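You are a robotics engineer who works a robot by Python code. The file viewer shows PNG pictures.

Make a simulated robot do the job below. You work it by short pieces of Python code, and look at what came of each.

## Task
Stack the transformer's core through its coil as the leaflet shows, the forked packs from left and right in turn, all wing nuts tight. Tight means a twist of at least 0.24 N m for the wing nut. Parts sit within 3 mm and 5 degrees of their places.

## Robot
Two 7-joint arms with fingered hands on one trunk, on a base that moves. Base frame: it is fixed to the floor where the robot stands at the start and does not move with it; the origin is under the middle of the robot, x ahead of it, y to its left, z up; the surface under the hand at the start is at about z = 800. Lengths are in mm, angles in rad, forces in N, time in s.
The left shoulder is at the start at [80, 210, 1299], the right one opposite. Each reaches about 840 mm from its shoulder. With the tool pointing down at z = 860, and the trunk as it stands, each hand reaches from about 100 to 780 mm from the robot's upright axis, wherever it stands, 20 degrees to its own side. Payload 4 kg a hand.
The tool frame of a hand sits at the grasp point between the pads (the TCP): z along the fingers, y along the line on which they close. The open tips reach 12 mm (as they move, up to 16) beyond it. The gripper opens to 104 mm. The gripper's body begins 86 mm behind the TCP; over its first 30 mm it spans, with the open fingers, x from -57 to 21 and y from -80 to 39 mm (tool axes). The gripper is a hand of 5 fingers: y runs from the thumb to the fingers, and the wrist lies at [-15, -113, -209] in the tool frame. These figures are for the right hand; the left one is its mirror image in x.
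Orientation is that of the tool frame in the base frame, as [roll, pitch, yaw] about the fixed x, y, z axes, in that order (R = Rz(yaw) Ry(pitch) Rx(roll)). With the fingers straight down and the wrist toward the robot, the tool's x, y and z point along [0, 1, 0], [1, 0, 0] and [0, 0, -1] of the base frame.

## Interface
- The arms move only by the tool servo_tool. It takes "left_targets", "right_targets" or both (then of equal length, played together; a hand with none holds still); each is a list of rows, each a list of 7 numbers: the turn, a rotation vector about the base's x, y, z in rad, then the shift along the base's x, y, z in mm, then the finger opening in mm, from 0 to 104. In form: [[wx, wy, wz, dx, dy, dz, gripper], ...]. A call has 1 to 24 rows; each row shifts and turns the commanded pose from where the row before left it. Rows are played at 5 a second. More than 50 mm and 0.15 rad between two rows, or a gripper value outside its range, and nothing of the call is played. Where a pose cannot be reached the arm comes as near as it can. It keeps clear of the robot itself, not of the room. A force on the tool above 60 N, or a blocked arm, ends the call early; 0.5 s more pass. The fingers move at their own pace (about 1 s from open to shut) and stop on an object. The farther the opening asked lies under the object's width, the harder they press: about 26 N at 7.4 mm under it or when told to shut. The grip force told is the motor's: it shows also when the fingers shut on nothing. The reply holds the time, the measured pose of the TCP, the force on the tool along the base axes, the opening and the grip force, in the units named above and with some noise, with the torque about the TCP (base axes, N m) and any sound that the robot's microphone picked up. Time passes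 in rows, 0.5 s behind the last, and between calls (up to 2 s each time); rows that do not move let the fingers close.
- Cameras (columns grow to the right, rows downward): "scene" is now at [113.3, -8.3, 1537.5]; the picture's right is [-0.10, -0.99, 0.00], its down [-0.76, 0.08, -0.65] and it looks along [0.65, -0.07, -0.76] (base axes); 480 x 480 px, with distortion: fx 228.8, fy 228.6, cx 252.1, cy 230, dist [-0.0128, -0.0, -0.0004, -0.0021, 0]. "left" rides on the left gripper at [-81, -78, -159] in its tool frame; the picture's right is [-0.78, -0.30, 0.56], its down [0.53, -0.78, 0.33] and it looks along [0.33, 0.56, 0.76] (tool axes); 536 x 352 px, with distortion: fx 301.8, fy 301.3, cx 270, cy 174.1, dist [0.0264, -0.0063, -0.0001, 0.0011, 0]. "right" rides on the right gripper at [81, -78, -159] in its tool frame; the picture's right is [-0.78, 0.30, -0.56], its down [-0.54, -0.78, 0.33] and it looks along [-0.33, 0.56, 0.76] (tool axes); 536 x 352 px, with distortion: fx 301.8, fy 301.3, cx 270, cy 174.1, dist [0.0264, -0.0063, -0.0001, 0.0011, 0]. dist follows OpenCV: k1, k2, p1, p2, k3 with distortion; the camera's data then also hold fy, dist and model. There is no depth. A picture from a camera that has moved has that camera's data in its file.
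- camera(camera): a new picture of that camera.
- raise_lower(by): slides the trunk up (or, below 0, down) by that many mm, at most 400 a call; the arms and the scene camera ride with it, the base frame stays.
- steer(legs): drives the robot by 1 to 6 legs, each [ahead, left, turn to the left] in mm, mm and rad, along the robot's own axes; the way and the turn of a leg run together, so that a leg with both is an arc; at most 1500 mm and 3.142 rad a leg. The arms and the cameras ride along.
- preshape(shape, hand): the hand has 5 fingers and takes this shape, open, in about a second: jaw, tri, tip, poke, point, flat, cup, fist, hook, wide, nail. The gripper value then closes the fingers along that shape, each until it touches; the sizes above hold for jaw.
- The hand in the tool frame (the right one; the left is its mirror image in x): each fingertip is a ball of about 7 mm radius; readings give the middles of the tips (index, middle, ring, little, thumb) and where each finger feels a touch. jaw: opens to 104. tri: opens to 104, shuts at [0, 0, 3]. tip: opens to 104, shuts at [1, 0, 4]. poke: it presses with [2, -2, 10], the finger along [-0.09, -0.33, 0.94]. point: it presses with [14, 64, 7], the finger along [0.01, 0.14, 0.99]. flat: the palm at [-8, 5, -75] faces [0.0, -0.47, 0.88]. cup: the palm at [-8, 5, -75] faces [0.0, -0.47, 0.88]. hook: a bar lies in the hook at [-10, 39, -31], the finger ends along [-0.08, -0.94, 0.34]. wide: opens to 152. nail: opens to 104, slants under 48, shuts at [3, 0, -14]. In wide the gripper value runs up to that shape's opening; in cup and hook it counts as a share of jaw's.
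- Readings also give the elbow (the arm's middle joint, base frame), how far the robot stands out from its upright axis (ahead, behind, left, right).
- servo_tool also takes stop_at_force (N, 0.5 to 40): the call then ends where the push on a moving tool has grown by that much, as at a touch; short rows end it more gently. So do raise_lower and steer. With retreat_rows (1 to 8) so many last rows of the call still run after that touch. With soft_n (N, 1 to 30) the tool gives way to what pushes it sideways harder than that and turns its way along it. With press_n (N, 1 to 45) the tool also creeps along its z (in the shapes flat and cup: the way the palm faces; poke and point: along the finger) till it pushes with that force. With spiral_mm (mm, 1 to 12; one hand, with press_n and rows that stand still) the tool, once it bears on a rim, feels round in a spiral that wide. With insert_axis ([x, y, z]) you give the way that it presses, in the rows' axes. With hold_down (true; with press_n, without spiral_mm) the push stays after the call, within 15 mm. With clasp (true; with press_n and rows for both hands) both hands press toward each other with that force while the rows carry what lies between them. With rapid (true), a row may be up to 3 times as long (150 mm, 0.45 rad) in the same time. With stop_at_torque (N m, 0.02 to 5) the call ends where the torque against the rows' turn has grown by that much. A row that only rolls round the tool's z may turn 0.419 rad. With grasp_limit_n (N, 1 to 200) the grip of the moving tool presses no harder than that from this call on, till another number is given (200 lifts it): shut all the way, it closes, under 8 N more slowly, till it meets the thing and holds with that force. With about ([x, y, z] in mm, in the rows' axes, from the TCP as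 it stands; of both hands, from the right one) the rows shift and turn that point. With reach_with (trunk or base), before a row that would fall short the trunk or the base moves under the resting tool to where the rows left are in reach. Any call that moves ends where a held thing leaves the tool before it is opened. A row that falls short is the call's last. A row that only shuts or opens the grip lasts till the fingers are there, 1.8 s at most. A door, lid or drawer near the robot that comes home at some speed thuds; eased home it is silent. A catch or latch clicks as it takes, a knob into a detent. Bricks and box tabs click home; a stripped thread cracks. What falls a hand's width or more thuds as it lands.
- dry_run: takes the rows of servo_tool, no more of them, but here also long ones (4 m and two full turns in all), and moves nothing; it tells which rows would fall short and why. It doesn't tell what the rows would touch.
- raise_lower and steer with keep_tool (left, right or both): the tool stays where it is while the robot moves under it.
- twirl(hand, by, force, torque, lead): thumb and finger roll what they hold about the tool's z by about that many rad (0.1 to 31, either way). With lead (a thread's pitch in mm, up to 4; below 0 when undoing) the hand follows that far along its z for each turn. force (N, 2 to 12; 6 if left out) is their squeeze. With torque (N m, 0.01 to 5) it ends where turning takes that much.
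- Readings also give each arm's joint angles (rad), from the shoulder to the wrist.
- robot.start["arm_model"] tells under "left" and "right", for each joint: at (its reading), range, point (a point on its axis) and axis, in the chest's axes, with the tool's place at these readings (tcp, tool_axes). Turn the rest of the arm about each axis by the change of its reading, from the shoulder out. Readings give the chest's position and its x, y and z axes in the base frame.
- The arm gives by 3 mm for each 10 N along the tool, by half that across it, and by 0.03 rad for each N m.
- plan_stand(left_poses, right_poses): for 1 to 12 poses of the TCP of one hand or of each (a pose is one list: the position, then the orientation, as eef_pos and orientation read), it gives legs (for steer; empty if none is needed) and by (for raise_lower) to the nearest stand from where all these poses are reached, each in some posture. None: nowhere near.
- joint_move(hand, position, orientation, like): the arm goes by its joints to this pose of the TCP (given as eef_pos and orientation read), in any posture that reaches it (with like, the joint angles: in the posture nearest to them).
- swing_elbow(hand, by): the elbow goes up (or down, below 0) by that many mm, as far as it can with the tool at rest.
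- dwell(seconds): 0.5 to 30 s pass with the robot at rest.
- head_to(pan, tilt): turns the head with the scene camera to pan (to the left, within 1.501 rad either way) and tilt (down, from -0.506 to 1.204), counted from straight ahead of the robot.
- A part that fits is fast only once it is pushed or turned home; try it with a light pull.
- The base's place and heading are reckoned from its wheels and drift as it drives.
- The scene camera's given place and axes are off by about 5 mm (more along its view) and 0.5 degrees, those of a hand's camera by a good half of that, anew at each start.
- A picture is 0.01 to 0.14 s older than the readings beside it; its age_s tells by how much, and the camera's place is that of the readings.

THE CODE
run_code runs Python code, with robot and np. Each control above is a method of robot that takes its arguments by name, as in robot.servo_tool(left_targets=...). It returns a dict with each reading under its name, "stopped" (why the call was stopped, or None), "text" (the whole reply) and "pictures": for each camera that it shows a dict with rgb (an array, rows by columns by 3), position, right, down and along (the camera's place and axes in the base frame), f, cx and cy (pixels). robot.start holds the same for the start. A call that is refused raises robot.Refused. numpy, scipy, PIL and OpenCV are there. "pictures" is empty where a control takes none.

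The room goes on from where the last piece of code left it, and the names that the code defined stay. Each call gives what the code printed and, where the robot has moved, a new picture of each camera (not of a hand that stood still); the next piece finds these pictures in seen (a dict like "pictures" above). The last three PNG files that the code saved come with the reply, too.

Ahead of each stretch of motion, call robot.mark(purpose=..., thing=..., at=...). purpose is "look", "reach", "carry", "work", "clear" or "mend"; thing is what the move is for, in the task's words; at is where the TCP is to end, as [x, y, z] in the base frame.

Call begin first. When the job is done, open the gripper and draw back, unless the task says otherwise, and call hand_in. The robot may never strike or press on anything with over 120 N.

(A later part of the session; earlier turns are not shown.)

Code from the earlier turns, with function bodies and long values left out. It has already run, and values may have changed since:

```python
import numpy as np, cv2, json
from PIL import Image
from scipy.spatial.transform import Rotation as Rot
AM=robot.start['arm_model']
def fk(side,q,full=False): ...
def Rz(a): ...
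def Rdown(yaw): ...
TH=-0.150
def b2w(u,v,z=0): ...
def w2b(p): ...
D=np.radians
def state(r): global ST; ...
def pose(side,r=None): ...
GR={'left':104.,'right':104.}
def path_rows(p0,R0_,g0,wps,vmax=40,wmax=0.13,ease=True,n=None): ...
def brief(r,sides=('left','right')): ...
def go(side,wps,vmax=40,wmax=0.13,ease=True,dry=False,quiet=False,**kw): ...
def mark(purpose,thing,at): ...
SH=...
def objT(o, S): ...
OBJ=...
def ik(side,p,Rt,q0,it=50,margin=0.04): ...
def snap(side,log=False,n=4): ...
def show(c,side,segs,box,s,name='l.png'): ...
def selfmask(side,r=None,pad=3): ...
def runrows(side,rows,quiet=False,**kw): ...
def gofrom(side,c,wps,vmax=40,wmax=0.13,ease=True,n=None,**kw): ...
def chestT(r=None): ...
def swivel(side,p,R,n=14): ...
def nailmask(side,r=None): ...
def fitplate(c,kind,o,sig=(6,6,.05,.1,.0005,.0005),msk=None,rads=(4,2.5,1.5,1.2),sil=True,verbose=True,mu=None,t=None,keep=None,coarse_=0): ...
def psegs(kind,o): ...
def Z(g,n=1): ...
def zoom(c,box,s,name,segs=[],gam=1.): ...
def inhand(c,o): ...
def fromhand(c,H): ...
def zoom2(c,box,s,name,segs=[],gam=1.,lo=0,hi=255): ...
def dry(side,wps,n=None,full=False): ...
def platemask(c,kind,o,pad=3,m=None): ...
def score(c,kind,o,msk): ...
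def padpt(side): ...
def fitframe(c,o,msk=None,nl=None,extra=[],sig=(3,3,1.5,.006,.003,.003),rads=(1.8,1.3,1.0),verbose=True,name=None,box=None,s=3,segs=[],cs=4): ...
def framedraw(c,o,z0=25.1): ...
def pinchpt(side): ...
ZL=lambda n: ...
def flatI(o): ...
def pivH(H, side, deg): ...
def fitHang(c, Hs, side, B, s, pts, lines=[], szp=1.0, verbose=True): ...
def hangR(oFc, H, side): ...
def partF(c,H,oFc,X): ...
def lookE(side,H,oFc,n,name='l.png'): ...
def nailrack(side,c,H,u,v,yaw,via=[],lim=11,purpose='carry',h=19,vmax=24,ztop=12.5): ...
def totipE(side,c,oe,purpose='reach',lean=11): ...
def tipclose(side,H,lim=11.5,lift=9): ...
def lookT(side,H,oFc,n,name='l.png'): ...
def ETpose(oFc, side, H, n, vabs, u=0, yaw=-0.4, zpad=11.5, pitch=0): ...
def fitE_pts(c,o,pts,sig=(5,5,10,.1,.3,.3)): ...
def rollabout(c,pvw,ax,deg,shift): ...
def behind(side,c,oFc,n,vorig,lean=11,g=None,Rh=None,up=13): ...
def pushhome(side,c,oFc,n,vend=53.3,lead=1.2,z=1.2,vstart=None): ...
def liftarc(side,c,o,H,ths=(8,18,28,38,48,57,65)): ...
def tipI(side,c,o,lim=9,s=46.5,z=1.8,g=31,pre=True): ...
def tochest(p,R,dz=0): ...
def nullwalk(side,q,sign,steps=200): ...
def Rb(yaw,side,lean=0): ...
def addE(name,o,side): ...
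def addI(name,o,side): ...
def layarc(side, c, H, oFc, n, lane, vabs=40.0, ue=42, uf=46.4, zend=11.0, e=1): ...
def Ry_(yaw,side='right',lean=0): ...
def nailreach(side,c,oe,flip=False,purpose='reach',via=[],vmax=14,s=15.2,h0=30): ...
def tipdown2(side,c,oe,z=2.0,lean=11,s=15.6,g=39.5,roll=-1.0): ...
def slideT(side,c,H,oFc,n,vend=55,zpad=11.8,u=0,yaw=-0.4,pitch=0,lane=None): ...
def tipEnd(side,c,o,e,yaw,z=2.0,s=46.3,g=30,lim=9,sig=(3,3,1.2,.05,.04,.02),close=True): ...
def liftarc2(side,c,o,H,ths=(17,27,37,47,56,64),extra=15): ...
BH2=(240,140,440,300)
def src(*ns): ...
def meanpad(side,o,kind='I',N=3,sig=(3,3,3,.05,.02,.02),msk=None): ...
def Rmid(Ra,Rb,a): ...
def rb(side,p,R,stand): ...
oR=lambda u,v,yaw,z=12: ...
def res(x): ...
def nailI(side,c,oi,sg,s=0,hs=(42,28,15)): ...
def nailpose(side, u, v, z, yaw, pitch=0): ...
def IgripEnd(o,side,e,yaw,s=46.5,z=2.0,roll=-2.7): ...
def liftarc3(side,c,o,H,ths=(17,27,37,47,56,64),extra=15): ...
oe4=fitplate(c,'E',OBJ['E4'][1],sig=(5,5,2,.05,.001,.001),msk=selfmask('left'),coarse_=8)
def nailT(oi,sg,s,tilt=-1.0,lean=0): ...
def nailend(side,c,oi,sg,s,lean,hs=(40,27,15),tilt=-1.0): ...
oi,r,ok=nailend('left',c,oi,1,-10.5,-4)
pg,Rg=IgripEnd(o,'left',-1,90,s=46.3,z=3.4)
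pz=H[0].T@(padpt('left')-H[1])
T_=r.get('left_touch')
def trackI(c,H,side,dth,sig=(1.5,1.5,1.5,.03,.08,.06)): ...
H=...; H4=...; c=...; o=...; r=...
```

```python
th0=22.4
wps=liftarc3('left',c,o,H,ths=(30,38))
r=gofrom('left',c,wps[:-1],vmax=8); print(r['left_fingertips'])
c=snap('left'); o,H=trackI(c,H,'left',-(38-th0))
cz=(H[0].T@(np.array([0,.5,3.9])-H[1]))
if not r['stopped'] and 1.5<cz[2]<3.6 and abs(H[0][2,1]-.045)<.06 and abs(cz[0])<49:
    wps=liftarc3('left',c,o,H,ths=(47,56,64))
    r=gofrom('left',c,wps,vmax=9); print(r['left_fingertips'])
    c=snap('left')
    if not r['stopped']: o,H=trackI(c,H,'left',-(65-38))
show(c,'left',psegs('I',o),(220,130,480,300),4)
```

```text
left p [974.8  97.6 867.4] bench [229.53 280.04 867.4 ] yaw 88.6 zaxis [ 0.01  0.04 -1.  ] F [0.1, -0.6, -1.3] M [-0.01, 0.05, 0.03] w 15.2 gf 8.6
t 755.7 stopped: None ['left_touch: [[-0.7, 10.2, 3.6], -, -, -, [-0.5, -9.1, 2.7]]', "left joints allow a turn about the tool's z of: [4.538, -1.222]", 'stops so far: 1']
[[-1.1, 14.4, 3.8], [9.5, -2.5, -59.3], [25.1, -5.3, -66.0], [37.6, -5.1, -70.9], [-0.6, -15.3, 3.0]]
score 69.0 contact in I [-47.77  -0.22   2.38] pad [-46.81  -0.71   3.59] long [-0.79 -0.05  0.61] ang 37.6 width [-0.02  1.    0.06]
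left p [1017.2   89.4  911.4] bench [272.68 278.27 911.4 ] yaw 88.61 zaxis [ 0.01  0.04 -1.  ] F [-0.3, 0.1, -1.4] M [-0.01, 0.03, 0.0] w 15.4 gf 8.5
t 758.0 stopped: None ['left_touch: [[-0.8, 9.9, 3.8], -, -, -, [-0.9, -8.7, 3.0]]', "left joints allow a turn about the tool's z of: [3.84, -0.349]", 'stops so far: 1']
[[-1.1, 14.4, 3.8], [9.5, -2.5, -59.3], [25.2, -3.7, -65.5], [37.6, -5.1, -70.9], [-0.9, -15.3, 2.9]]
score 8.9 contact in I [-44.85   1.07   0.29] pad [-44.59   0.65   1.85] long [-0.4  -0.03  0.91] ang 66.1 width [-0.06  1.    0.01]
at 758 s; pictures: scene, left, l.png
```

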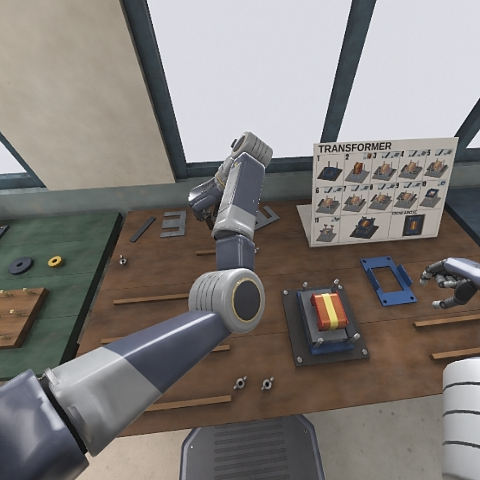

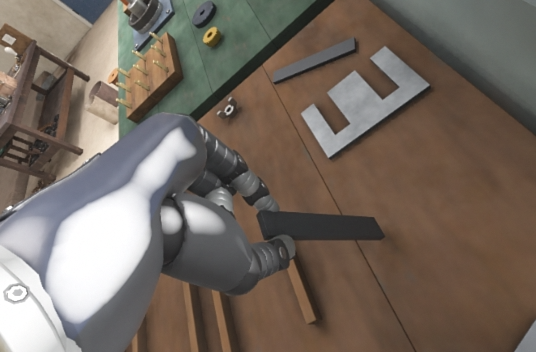

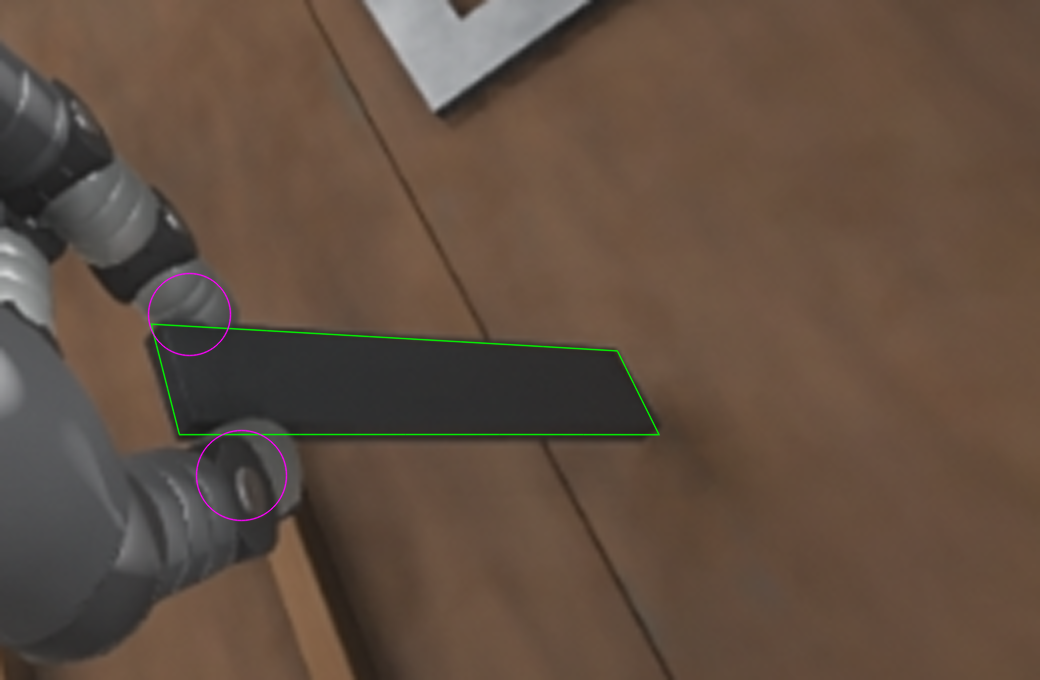

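```python
CP=np.array([0,.5,3.9])
def mkH(Hs,ang,cI):
    # same hold turned about the contact to the hang angle ang, the contact at cI in the part
    a0=np.degrees(np.arcsin(abs(Hs[0][2,0]))); best=None
    for sg in (1,-1):
        R=Rot.from_rotvec(Hs[0][:,1]*sg*D(ang-a0)).as_matrix()@Hs[0]; e=abs(np.degrees(np.arcsin(abs(R[2,0])))-ang)
        if best is None or e<best[0]: best=(e,R)
    R=best[1]; return R,CP-R@np.array(cI)
H=mkH(H4,65,(-47.9,-.2,2.4))
zoom2(c,BH2,5,'l.png',segs=psegs('I',fromhand(c,H)),gam=.8,lo=10,hi=130)
o5=fitplate(c,'I',np.array([349,506,-1,D(-25.3),0,0]),sig=(5,5,1,.05,.001,.001),msk=selfmask('left'),coarse_=8)
show(c,'left',psegs('I',o5),(250,20,450,170),5,'f.png')
print(w2b(np.array(ST['left_elbow'])),w2b(np.array(ST['right_elbow'])))
```

```text
fit I [349.04 507.79  -1.9 ] [-25.43   0.    -0.  ] n 114 med 0.08 bias 0.11 sd [0.13 0.76 0.63] [0.17 0.06 0.06]
[ -26.7  221.5 1028.2] [-392.44 -219.92 1023.4 ]
at 758 s; pictures: l.png, f.png
```

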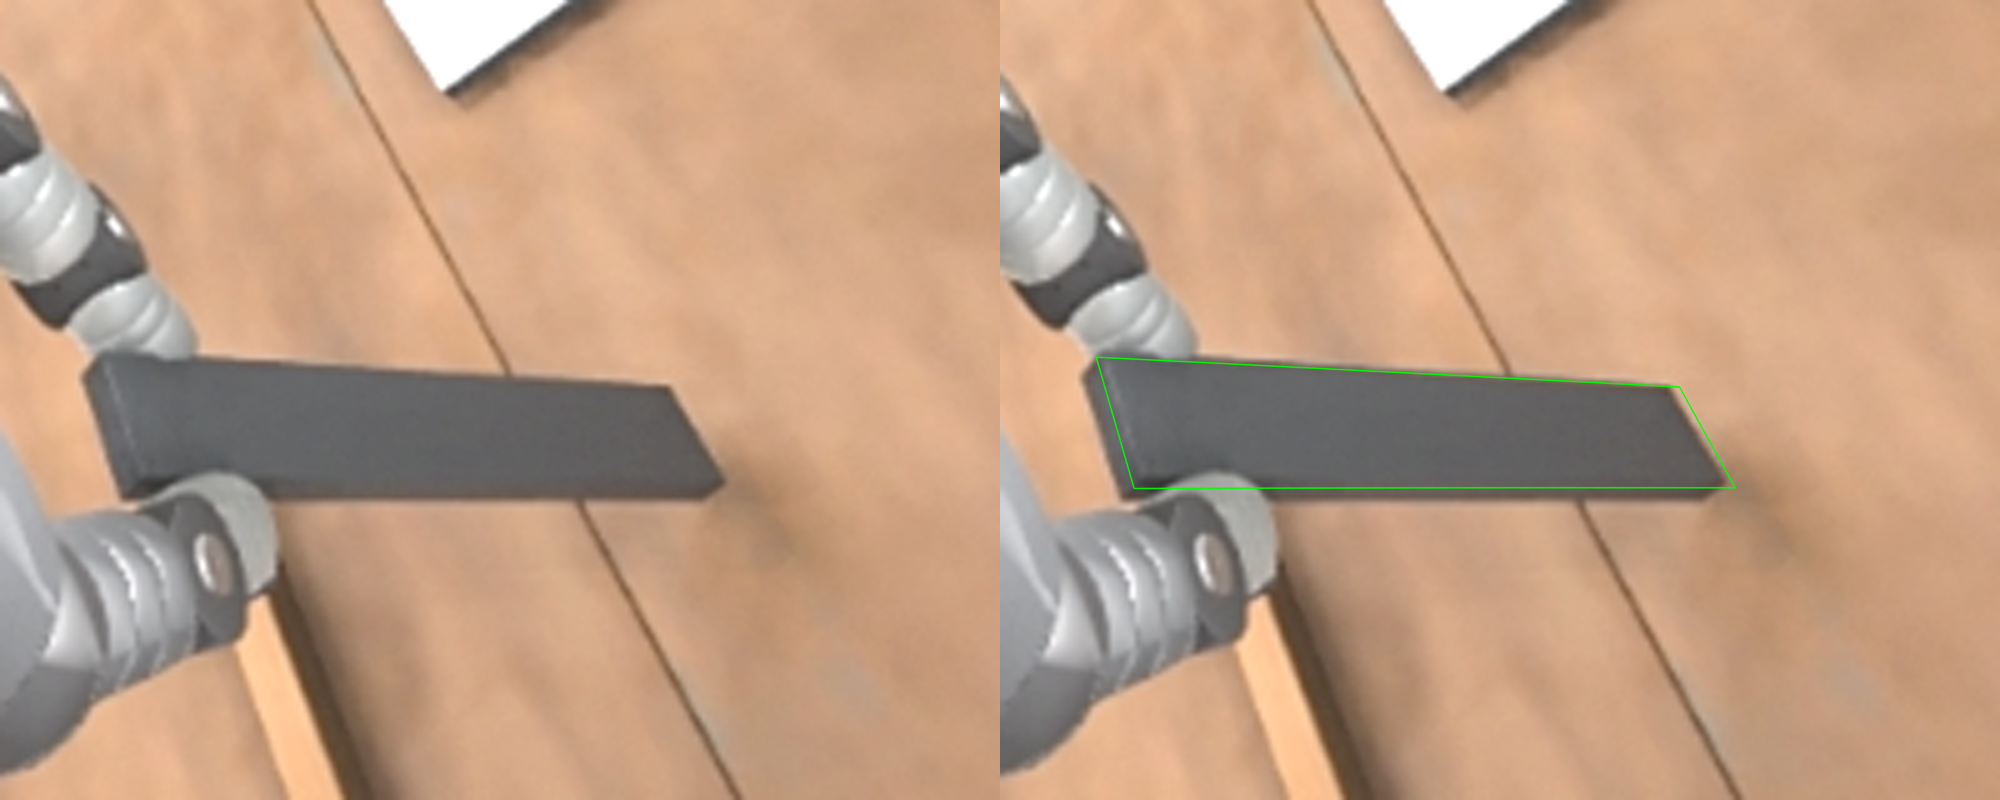

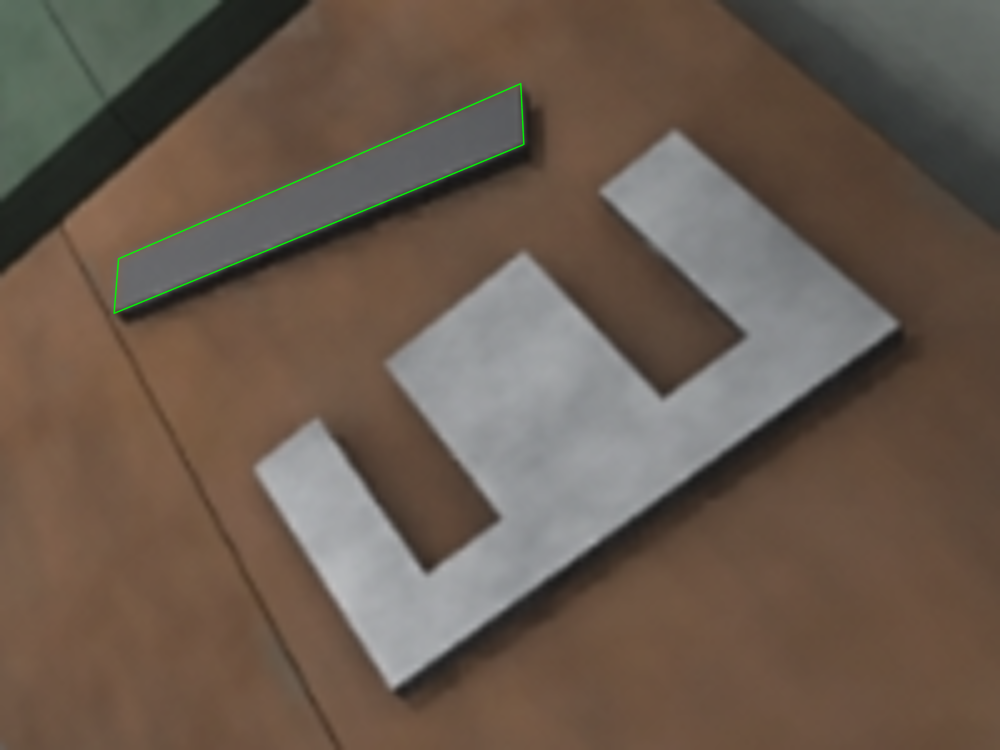

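```python
OBJ['I5'][1][:]=o5; OBJ['E4'][1][:]=oe4
H=mkH(H4,66.3,(-48.1,-.2,2.4))
def hangR2(oF,H,yaw):
    RF,_=objT(oF,SH); w=H[0][:,1]; R0_=RF@Rdown(D(yaw)); a=R0_@w; b=RF[:,1]*np.sign(a@RF[:,1])
    return Rot.from_rotvec(np.cross(a,b)).as_matrix()@R0_
def conF(oF,u,v,z,Rh):
    RF,tF=objT(oF,SH); return RF@np.array([u,v,z])+tF-Rh@CP
def conrel(c,oF):
    RF,tF=objT(oF,SH); return RF.T@(c['hp']+c['hR']@CP-tF)
def layarc2(H,oF,n,lane,e,yaw,vabs=39.6,ue=44,zstop=99,back=1.2):
    p0=H[0].T@(CP-H[1]); s=abs(p0[0]); L=57.15+s; zp=p0[2]; Rh=hangR2(oF,H,yaw)
    th0=np.degrees(np.arcsin(abs((Rh@H[0])[2,0]))); v=lane*vabs
    P=lambda th,u0: (max(u0-L*np.cos(D(th))+zp*np.sin(D(th)),-(s-back)),ZL(n)+L*np.sin(D(th))+zp*np.cos(D(th)))
    pts=[(P(th0,ue)[0]+3,P(th0,ue)[1]+3)]
    for th in np.arange(th0-3,5,-6):
        u,z=P(th,ue-(th0-th)*0.08)
        if z<zstop+3: break
        pts.append((u,z))
    pts.append((-(s-back),zstop)); print(np.round(pts,1))
    return [(conF(oF,e*u,v,z,Rh),Rh,0) for u,z in pts]
oF0=np.array([0.5,8,-1,D(.55),0,-.004]); Rh=hangR2(oF0,H,90)
mark('carry','straight pack',conF(oF0,-47,39.6,66,Rh))
r=state(robot.raise_lower(by=70,keep_tool='right')); brief(r)
arc=layarc2(H,oF0,6,1,1,90)
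wps=[(conF(oF0,110,165,178,Rh),Rh,0),(conF(oF0,12,72,177,Rh),Rh,0),(conF(oF0,4,51,ZL(6)+114,Rh),Rh,0)]
dry('left',wps+[arc[0],arc[4],arc[-1],(conF(oF0,-47,39.6,65,Rh),Rh,0)])
```

```text
left p [1018.8   87.7  980.6] bench [274.51 276.83 980.6 ] yaw 88.6 zaxis [ 0.01  0.04 -1.  ] F [-0.5, -0.7, -2.9] M [0.01, 0.05, -0.01] w 15.5 gf 9.2
right p [ 682.9 -378.5  883.3] bench [  12.05 -234.33  883.3 ] yaw -0.74 zaxis [ 0.04  0.18 -0.98] F [-0.2, -0.6, 0.2] M [0.01, -0.03, 0.04] w 38.9 gf 0.2
t 759.8 stopped: None ['left_touch: [[-1.0, 10.6, 3.4], -, -, -, [-0.6, -8.9, 2.9]]', 'stops so far: 1']
[[  6.5 155.3]
 [ -1.7 150. ]
 [-11.9 144.8]
 [-21.4 138.5]
 [-30.3 131.3]
 [-38.3 123.3]
 [-45.5 114.6]
 [-46.9 105.2]
 [-46.9  99. ]]
left hand would fall short: row 3, 4 (row 3: the arm would meet the other arm; short by 3.0 mm and 0.0 rad; another posture of the arm reaches the last pose; with reach_with the robot looks for a place from which the rows are in reach)
at 760 s; pictures: scene, left
```

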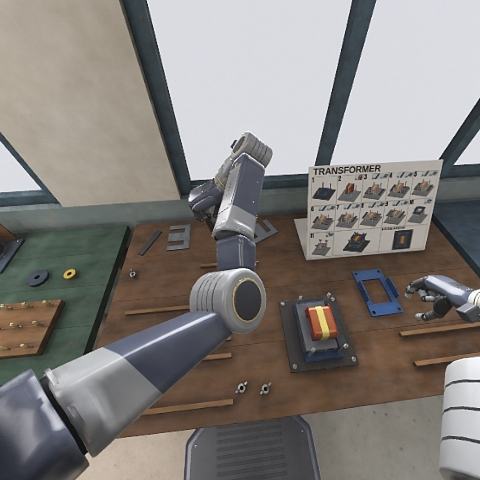

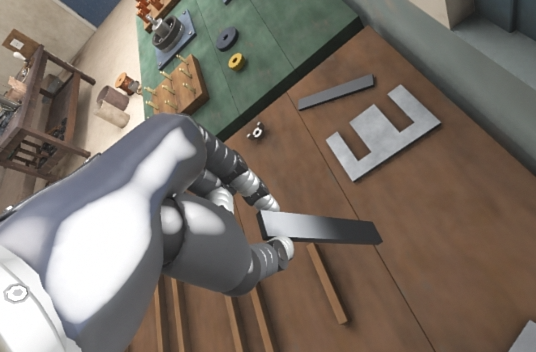

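```python
pr,Rr=pose('right'); pl,Rl=pose('left')
prn=pr+Rz(TH)@np.array([20,-55,25])
dry('right',[(prn,Rr,39)])
def rowsof(side,wps):
    p,R=pose(side); rows=[]
    for w in wps:
        rows.append([*map(float,Rot.from_matrix(w[1]@R.T).as_rotvec()),*map(float,np.array(w[0])-p),float(w[2])]); p,R=np.array(w[0]),w[1]
    return rows
L=rowsof('left',wps+[arc[0],arc[4],arc[-1],(conF(oF0,-47,39.6,65,Rh),Rh,0)]); Rr_=rowsof('right',[(prn,Rr,39)]*len(L))
print(robot.dry_run(left_targets=L,right_targets=Rr_)['text'])
```

```text
every row is in reach
left hand would fall short: row 3, 4, 5 (row 3: the arm would meet the other arm; short by 9.0 mm and 0.0 rad; another posture of the arm reaches the last pose; with reach_with the robot looks for a place from which the rows are in reach)
left fingertips at the last pose, as now bent (base frame): [[668.0, -77.0, 865.0], [656.0, -94.0, 927.0], [640.0, -95.0, 933.0], [628.0, -94.0, 939.0], [664.0, -106.0, 865.0]]
right fingertips at the last pose, as now bent (base frame): [[721.0, -439.0, 906.0], [688.0, -452.0, 954.0], [683.0, -468.0, 959.0], [680.0, -480.0, 964.0], [669.0, -430.0, 906.0]]
at 760 s; pictures: scene
```

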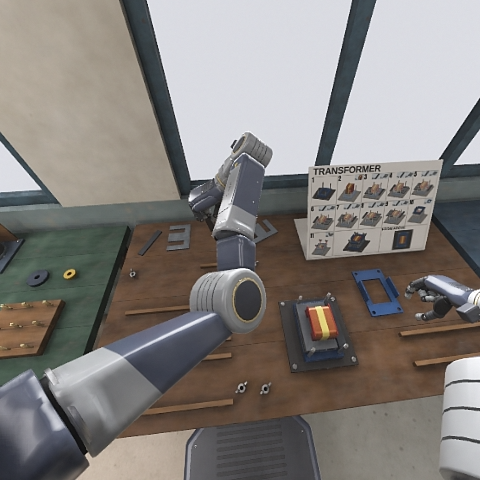

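```python
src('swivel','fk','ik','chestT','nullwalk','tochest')
print(ST['left_joint angles'],ST['right_joint angles'],w2b(np.array(ST['left_elbow'])),w2b(np.array(ST['right_elbow'])))
print(AM['right']['range'])
```

```text
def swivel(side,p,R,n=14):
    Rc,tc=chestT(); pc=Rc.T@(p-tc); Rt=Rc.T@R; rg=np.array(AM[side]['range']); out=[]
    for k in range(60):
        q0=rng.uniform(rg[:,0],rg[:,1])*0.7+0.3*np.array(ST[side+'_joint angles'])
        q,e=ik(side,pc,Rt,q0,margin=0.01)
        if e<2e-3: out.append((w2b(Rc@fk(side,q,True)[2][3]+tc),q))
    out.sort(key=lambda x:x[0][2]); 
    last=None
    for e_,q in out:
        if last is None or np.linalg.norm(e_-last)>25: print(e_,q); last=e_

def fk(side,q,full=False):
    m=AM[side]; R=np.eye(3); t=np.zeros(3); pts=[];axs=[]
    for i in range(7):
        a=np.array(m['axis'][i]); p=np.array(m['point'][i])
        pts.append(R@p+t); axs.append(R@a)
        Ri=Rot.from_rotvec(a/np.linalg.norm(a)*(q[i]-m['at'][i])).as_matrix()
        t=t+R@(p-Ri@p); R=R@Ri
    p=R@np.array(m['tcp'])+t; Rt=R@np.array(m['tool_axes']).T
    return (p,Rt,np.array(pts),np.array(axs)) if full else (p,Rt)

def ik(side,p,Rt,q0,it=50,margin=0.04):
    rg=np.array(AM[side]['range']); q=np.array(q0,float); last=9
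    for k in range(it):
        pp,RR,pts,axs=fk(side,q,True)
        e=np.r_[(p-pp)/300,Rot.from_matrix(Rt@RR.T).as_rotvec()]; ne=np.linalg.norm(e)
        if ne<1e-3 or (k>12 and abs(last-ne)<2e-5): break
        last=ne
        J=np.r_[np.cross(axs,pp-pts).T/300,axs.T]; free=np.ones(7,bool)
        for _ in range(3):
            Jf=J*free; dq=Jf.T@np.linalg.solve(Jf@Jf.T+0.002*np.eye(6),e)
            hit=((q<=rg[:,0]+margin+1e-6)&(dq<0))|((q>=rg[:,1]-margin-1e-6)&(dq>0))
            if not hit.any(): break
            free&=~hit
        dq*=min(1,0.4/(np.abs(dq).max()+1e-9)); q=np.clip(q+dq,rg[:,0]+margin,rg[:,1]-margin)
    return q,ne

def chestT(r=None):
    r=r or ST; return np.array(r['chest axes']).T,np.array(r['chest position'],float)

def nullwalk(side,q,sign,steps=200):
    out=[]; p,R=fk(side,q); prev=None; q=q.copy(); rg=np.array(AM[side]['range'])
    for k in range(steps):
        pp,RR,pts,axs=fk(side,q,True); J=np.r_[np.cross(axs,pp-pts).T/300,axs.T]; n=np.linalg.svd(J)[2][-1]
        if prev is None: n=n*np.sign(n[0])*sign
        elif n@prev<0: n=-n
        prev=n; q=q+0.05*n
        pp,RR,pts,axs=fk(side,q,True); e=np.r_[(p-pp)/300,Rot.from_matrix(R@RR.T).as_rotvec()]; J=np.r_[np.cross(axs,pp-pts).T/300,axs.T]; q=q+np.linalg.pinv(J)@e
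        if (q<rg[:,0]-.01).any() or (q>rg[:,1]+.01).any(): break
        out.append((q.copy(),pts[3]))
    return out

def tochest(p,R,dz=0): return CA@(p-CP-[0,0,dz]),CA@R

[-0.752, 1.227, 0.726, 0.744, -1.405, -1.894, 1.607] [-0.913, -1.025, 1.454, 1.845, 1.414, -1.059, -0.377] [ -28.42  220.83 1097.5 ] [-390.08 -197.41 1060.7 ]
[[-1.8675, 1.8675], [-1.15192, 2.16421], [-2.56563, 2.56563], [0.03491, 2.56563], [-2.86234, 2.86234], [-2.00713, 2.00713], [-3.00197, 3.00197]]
at 760 s; pictures: none, as the robot has not moved
```

```python
Rc,tc=chestT()
def jpts(side,q): return np.array([w2b(Rc@x+tc) for x in fk(side,q,True)[2]])
print(np.round(jpts('right',ST['right_joint angles']))); print(np.round(jpts('left',ST['left_joint angles'])))
for w in (wps[2],(conF(oF0,-47,39.6,65,Rh),Rh)):
    print('target',w2b(w[0])); swivel('left',w[0],w[1])
q=np.array(ST['left_joint angles']); p0,R0=pose('left')
for w in wps+[arc[0],arc[4],arc[-1]]:
    for a in np.linspace(0,1,6)[1:]:
        q,e=ik('left',Rc.T@(p0+a*(w[0]-p0)-tc),Rc.T@w[1],q)
    p0=w[0]; print(np.round(q,2),round(e,4),np.round(jpts('left',q)[[3,5]]).tolist())
```

```text
[[-221.   -5. 1285.]
 [-221.   -5. 1215.]
 [-267.  -66. 1168.]
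 [-391. -198. 1061.]
 [-296. -215. 1075.]
 [-105. -286. 1084.]
 [ -62. -276. 1030.]]
[[-225.  415. 1285.]
 [-225.  415. 1215.]
 [-163.  358. 1185.]
 [ -29.  218. 1100.]
 [  61.  208. 1137.]
 [ 253.  156. 1184.]
 [ 254.  201. 1129.]]
target [  3.33  58.37 971.99]
[-249.62  117.9  1177.05] [-1.6   1.45  1.48  0.88 -1.96 -2.    2.19]
[-248.64  115.38 1211.51] [-1.59  1.55  1.7   0.88 -2.16 -1.91  2.24]
[-242.66  115.85 1238.71] [-1.58  1.63  1.87  0.87 -2.32 -1.85  2.3 ]
[-229.85  119.29 1268.99] [-1.54  1.72  2.09  0.88 -2.51 -1.78  2.37]
[ -12.19  215.63 1287.33] [-0.82  1.77 -2.23  0.87 -0.99  1.92 -0.04]
[-202.87  128.46 1303.33] [-1.46  1.82  2.38  0.87  0.37  1.72 -0.65]
[-183.99  135.68 1318.43] [-1.4   1.87  2.56  0.87  0.22  1.7  -0.58]
[ -43.74  198.9  1318.73] [-0.92  1.87 -2.56  0.87 -0.72  1.81 -0.14]
target [-47.14  46.49 867.69]
[-265.38  143.25 1093.42] [-1.66  1.17  1.31  0.8  -1.55 -2.    2.4 ]
[-271.18  131.86 1125.63] [-1.67  1.27  1.55  0.8  -1.79 -1.9   2.41]
[-267.39  121.83 1164.28] [-1.66  1.38  1.82  0.8  -2.05 -1.79  2.45]
[ -16.87  201.07 1181.92] [-0.87  1.44 -1.94  0.8  -1.34  1.89  0.11]
[-261.64  118.4  1183.16] [-1.64  1.44  1.96  0.8  -2.18 -1.74  2.48]
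[-247.79  115.36 1209.11] [-1.6   1.52  2.15  0.8  -2.38 -1.68  2.53]
[ -34.54  182.88 1223.29] [-0.94  1.56 -2.27  0.8  -1.02  1.76  0.05]
[-227.56  114.99 1233.29] [-1.54  1.58  2.37  0.8   0.55  1.62 -0.54]
[-207.01  117.01 1250.08] [-1.48  1.63  2.55  0.8   0.37  1.59 -0.47]
[ -60.21  166.33 1250.62] [-1.03  1.63 -2.56  0.8  -0.75  1.67 -0.02]
[-1.37  1.25  1.16  1.13 -1.79 -1.97  1.73] 0.0 [[-185.0, 135.0, 1114.0], [95.0, 51.0, 1186.0]]
[-1.62  1.46  1.49  0.98 -2.01 -1.97  2.1 ] 0.0001 [[-256.0, 118.0, 1180.0], [-2.0, -43.0, 1184.0]]
[-1.6   1.48  1.55  0.88 -2.03 -1.97  2.21] 0.0005 [[-250.0, 117.0, 1188.0], [-10.0, -64.0, 1177.0]]
[-1.56  1.47  1.57  0.79 -2.01 -1.97  2.27] 0.0003 [[-238.0, 116.0, 1184.0], [-7.0, -75.0, 1163.0]]
[-1.66  1.43  1.6   0.86 -1.97 -1.94  2.31] 0.0004 [[-269.0, 121.0, 1172.0], [-44.0, -75.0, 1139.0]]
[-1.7   1.37  1.64  0.86 -1.93 -1.9   2.37] 0.0002 [[-278.0, 125.0, 1157.0], [-60.0, -75.0, 1106.0]]
at 760 s; pictures: none, as the robot has not moved
```

```python
Rh=hangR2(oF0,H,-90); c=snap('left')
Rm=hangR2(oF0,H,0) if False else Rz(D(-89))@c['hR']
wps=[(b2w(150,225,982),Rm,0),(conF(oF0,8,105,178,Rh),Rh,0),(conF(oF0,0,54,ZL(6)+117,Rh),Rh,0)]
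arc=layarc2(H,oF0,6,1,-1,-90)
dry('left',wps+[arc[0],arc[4],arc[-1],(conF(oF0,47,39.6,65,Rh),Rh,0)])
n_=len(path_rows(c['hp'],c['hR'],0,wps,vmax=24,wmax=.115)); print(n_)
mark('carry','straight pack',conF(oF0,47,39.6,65,Rh))
r=go('left',wps,vmax=24,wmax=.115)
c=snap('left'); o=fromhand(c,H)
oFL=fitframe(c,oF0,platemask(c,'I',o,pad=10,m=selfmask('left')),nl=6,cs=7,name='f.png',box=(136,0,536,352),s=3,segs=psegs('I',o))
zoom2(c,BH2,5,'l.png',segs=psegs('I',o),gam=.8,lo=10,hi=200)
```

```text
[[  7.3 155.6]
 [ -1.  150.4]
 [-11.2 145.2]
 [-20.8 139. ]
 [-29.7 131.9]
 [-37.8 124. ]
 [-45.  115.3]
 [-46.9 105.9]
 [-46.9  99. ]]
every row is in reach
31
left p [715.2 -81.9 975.7] bench [ -0.33  63.77 975.7 ] yaw -88.64 zaxis [ 0.   -0.04 -1.  ] F [-0.7, 0.2, -0.8] M [-0.01, -0.02, -0.03] w 16.2 gf 8.9
t 766.7 stopped: None ['left_touch: [[-1.3, 10.6, 3.4], -, -, -, [0.4, -8.4, 2.9]]', "left joints allow a turn about the tool's z of: [2.967, -3.142]", 'stops so far: 1']
frame [-0.77  6.79 -0.77] [ 0.41 -0.1   0.04] n 222 / 283 med 0.19 sd [0.09 0.12 0.37]
at 767 s; pictures: scene, left, f.png, l.png
```

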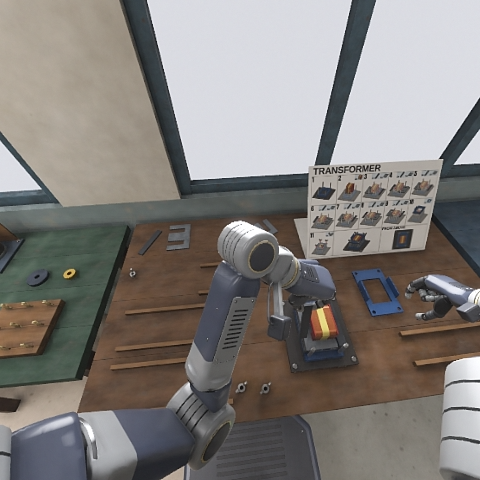

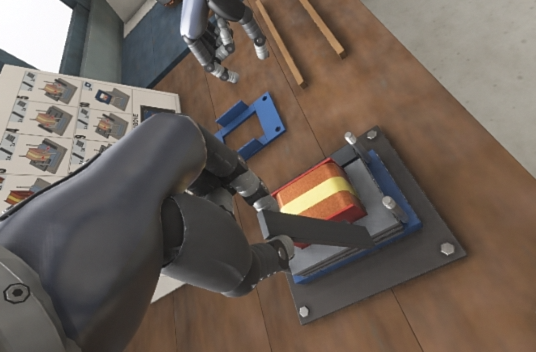

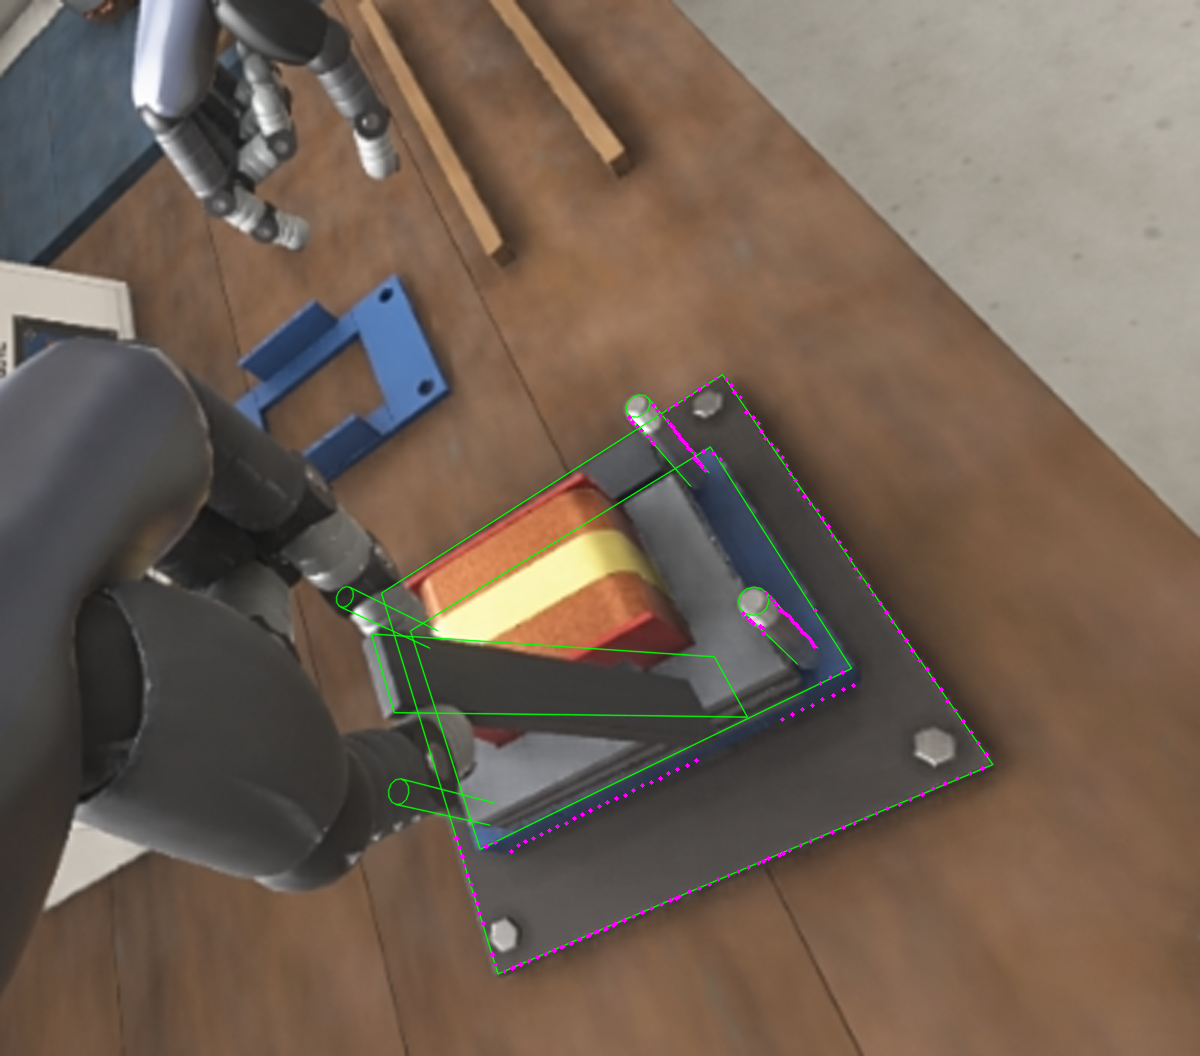

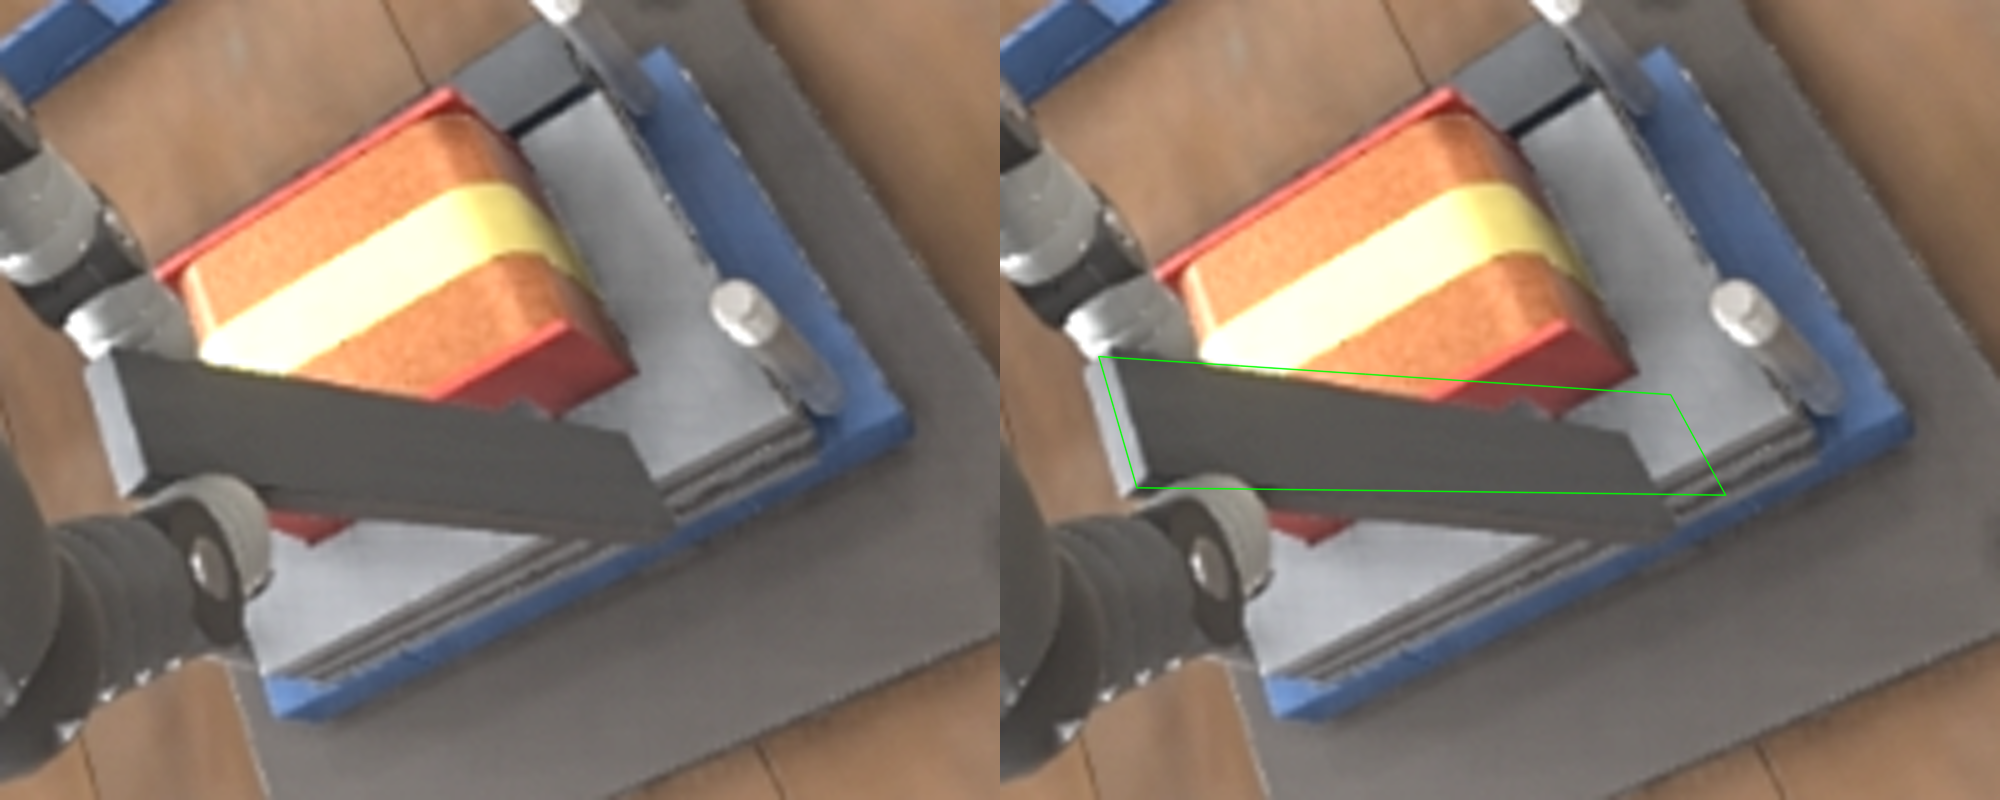

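```python
sy=np.sign(H[0][1,1])  # +1: the part's +y is the index side
pts=[((57.15,9.5*sy,6),(625,432)),((57.15,-9.5*sy,6),(679,524)),((57.15,-9.5*sy,0),(652,544)),((-57.15,9.5*sy,6),(110,351)),((-57.15,9.5*sy,0),(85,370)),((-57.15,-9.5*sy,6),(150,481)),((-57.15,-9.5*sy,0),(122,498))]
H=fitHang(c,mkH(H4,73,(-48.5,-.2,2.4)),'left',BH2,5,pts)
print('contact in I',H[0].T@(CP-H[1]),'contact',conrel(c,oFL))
for X in [(57.15,-9.5,0),(57.15,9.5,0)]: print(X,partF(c,H,oFL,X))
arc=layarc2(H,oFL,6,1,-1,-90,vabs=39.8,ue=43,zstop=101,back=2.5)
r=gofrom('left',c,arc,vmax=11)
c=snap('left'); 
th=np.degrees(np.arcsin((conrel(c,oFL)[2]-ZL(6)-2.2)/106)); H=mkH(H,th,H[0].T@(CP-H[1])); o=fromhand(c,H)
oFL=fitframe(c,oFL,platemask(c,'I',o,pad=5,m=selfmask('left')),nl=6,cs=4)
o,H=trackI(c,H,'left',0); print('contact',conrel(c,oFL))
for X in [(57.15,-9.5,0),(57.15,9.5,0),(57.15,0,6),(-57.15,0,0)]: print(X,partF(c,H,oFL,X))
show(c,'left',psegs('I',o)+framedraw(c,oFL),(186,80,536,352),4)
```

```text
res [ 0.2 -0.7 -0.1  0.6 -0.1  0.   0.1 -0.6 -0.1  0.7 -0.  -0.7  0.   0.8] pad in I [-49.02  -1.23   3.54] long axis (tool) [-0.3  -0.04  0.95] hang 72.8 width axis [-0.    1.    0.05]
contact in I [-49.1   -0.71   2.  ] contact [  0.3   53.01 172.17]
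(57.15, -9.5, 0) [-28.71  62.48  69.99]
(57.15, 9.5, 0) [-28.41  43.49  69.78]
[[ 16.4 160.2]
 [  7.8 155.5]
 [ -2.9 151.3]
 [-13.2 146. ]
 [-22.9 139.8]
 [-31.9 132.6]
 [-40.1 124.6]
 [-46.6 115.8]
 [-46.6 106.3]
 [-46.6 101. ]]
left p [ 758.7 -102.6  903.5] bench [ 45.77  49.8  903.5 ] yaw -89.46 zaxis [-0.01 -0.05 -1.  ] F [-0.8, -0.1, -1.7] M [0.04, 0.03, 0.0] w 16.2 gf 8.5
t 769.6 stopped: None ['left_touch: [[-0.9, 9.3, 4.6], -, -, -, [-0.2, -10.4, 3.1]]', "left joints allow a turn about the tool's z of: [2.618, -3.84]", 'stops so far: 1']
frame [0.68 8.01 1.42] [ 0.56 -0.12 -0.06] n 222 / 281 med 0.18 sd [0.07 0.08 0.26]
score 39.7 contact in I [-47.07  -0.18   2.06] pad [-45.95  -0.6    3.16] long [-0.88 -0.01  0.48] ang 28.9 width [-0.04  1.   -0.04]
contact [46.   39.43 98.89]
(57.15, -9.5, 0) [-44.43  47.32  46.78]
(57.15, 9.5, 0) [-45.1   28.41  48.49]
(57.15, 0, 6) [-47.6   38.44  52.89]
(-57.15, 0, 0) [ 55.84  39.17 101.88]
at 770 s; pictures: scene, left, l.png
```

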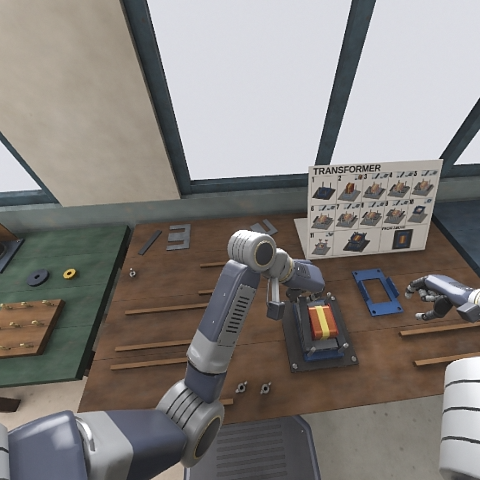

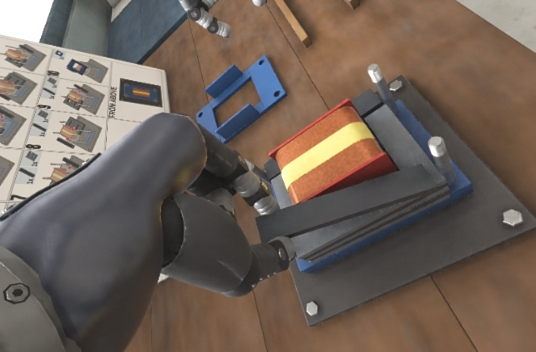

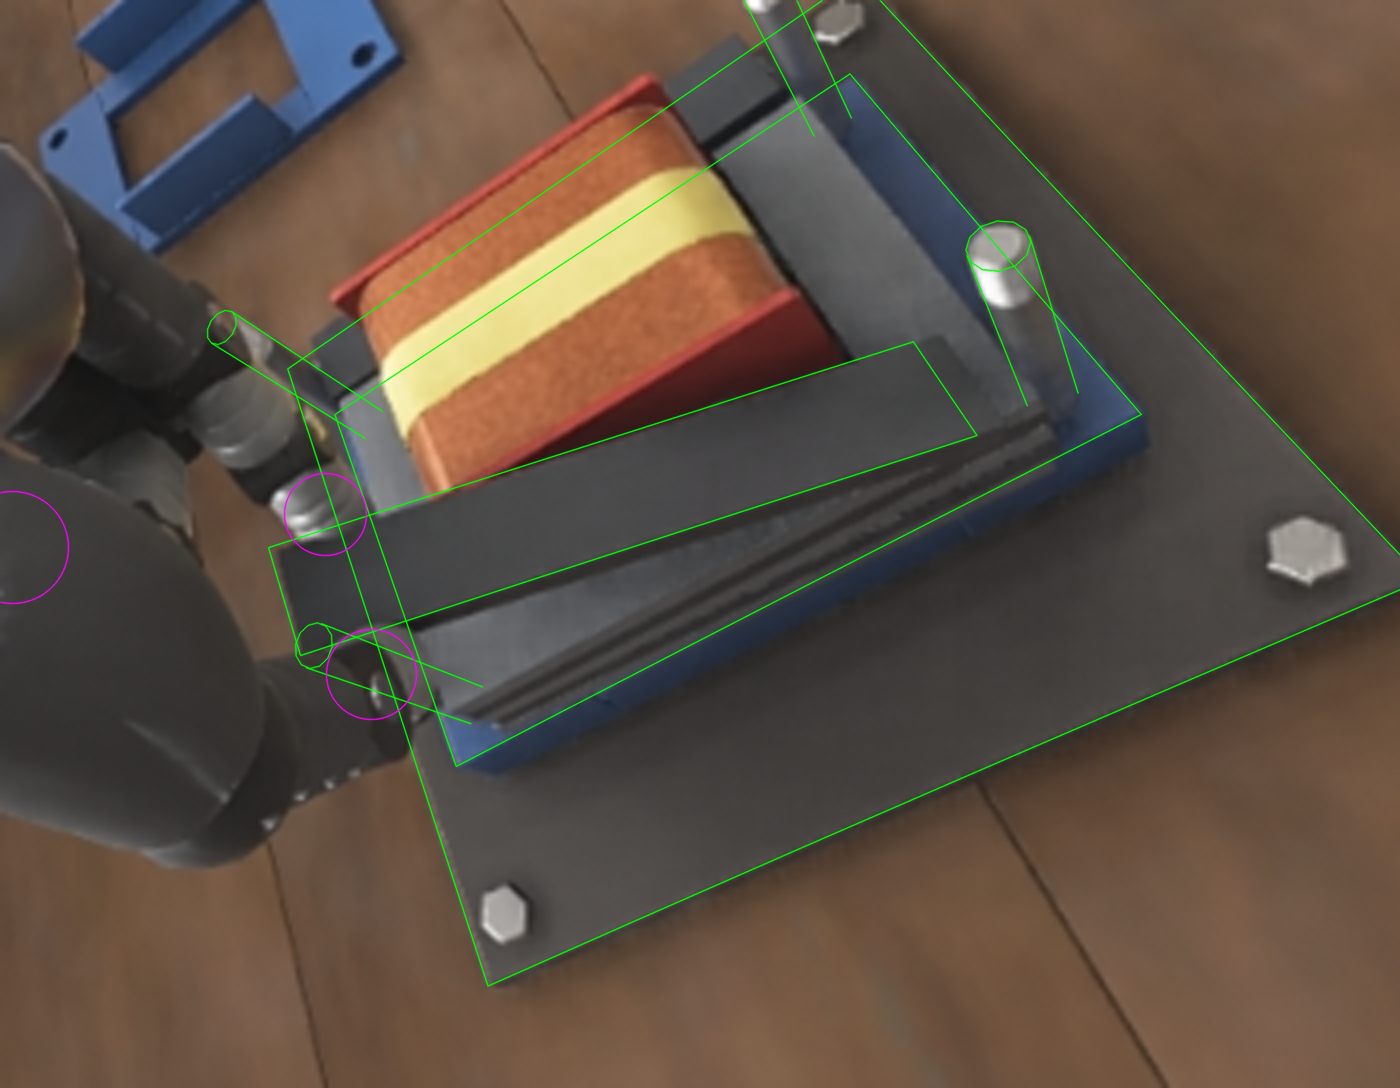

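```python
c=snap('left',n=10); B6=(240,140,470,270)
im=Image.fromarray(np.clip((c['rgb'].astype(float)-25)*255/110,0,255).astype(np.uint8)).crop(B6); im.resize((im.width*8,im.height*8),Image.BICUBIC).save('a.png')
```

```text
at 770 s; pictures: a.png
```

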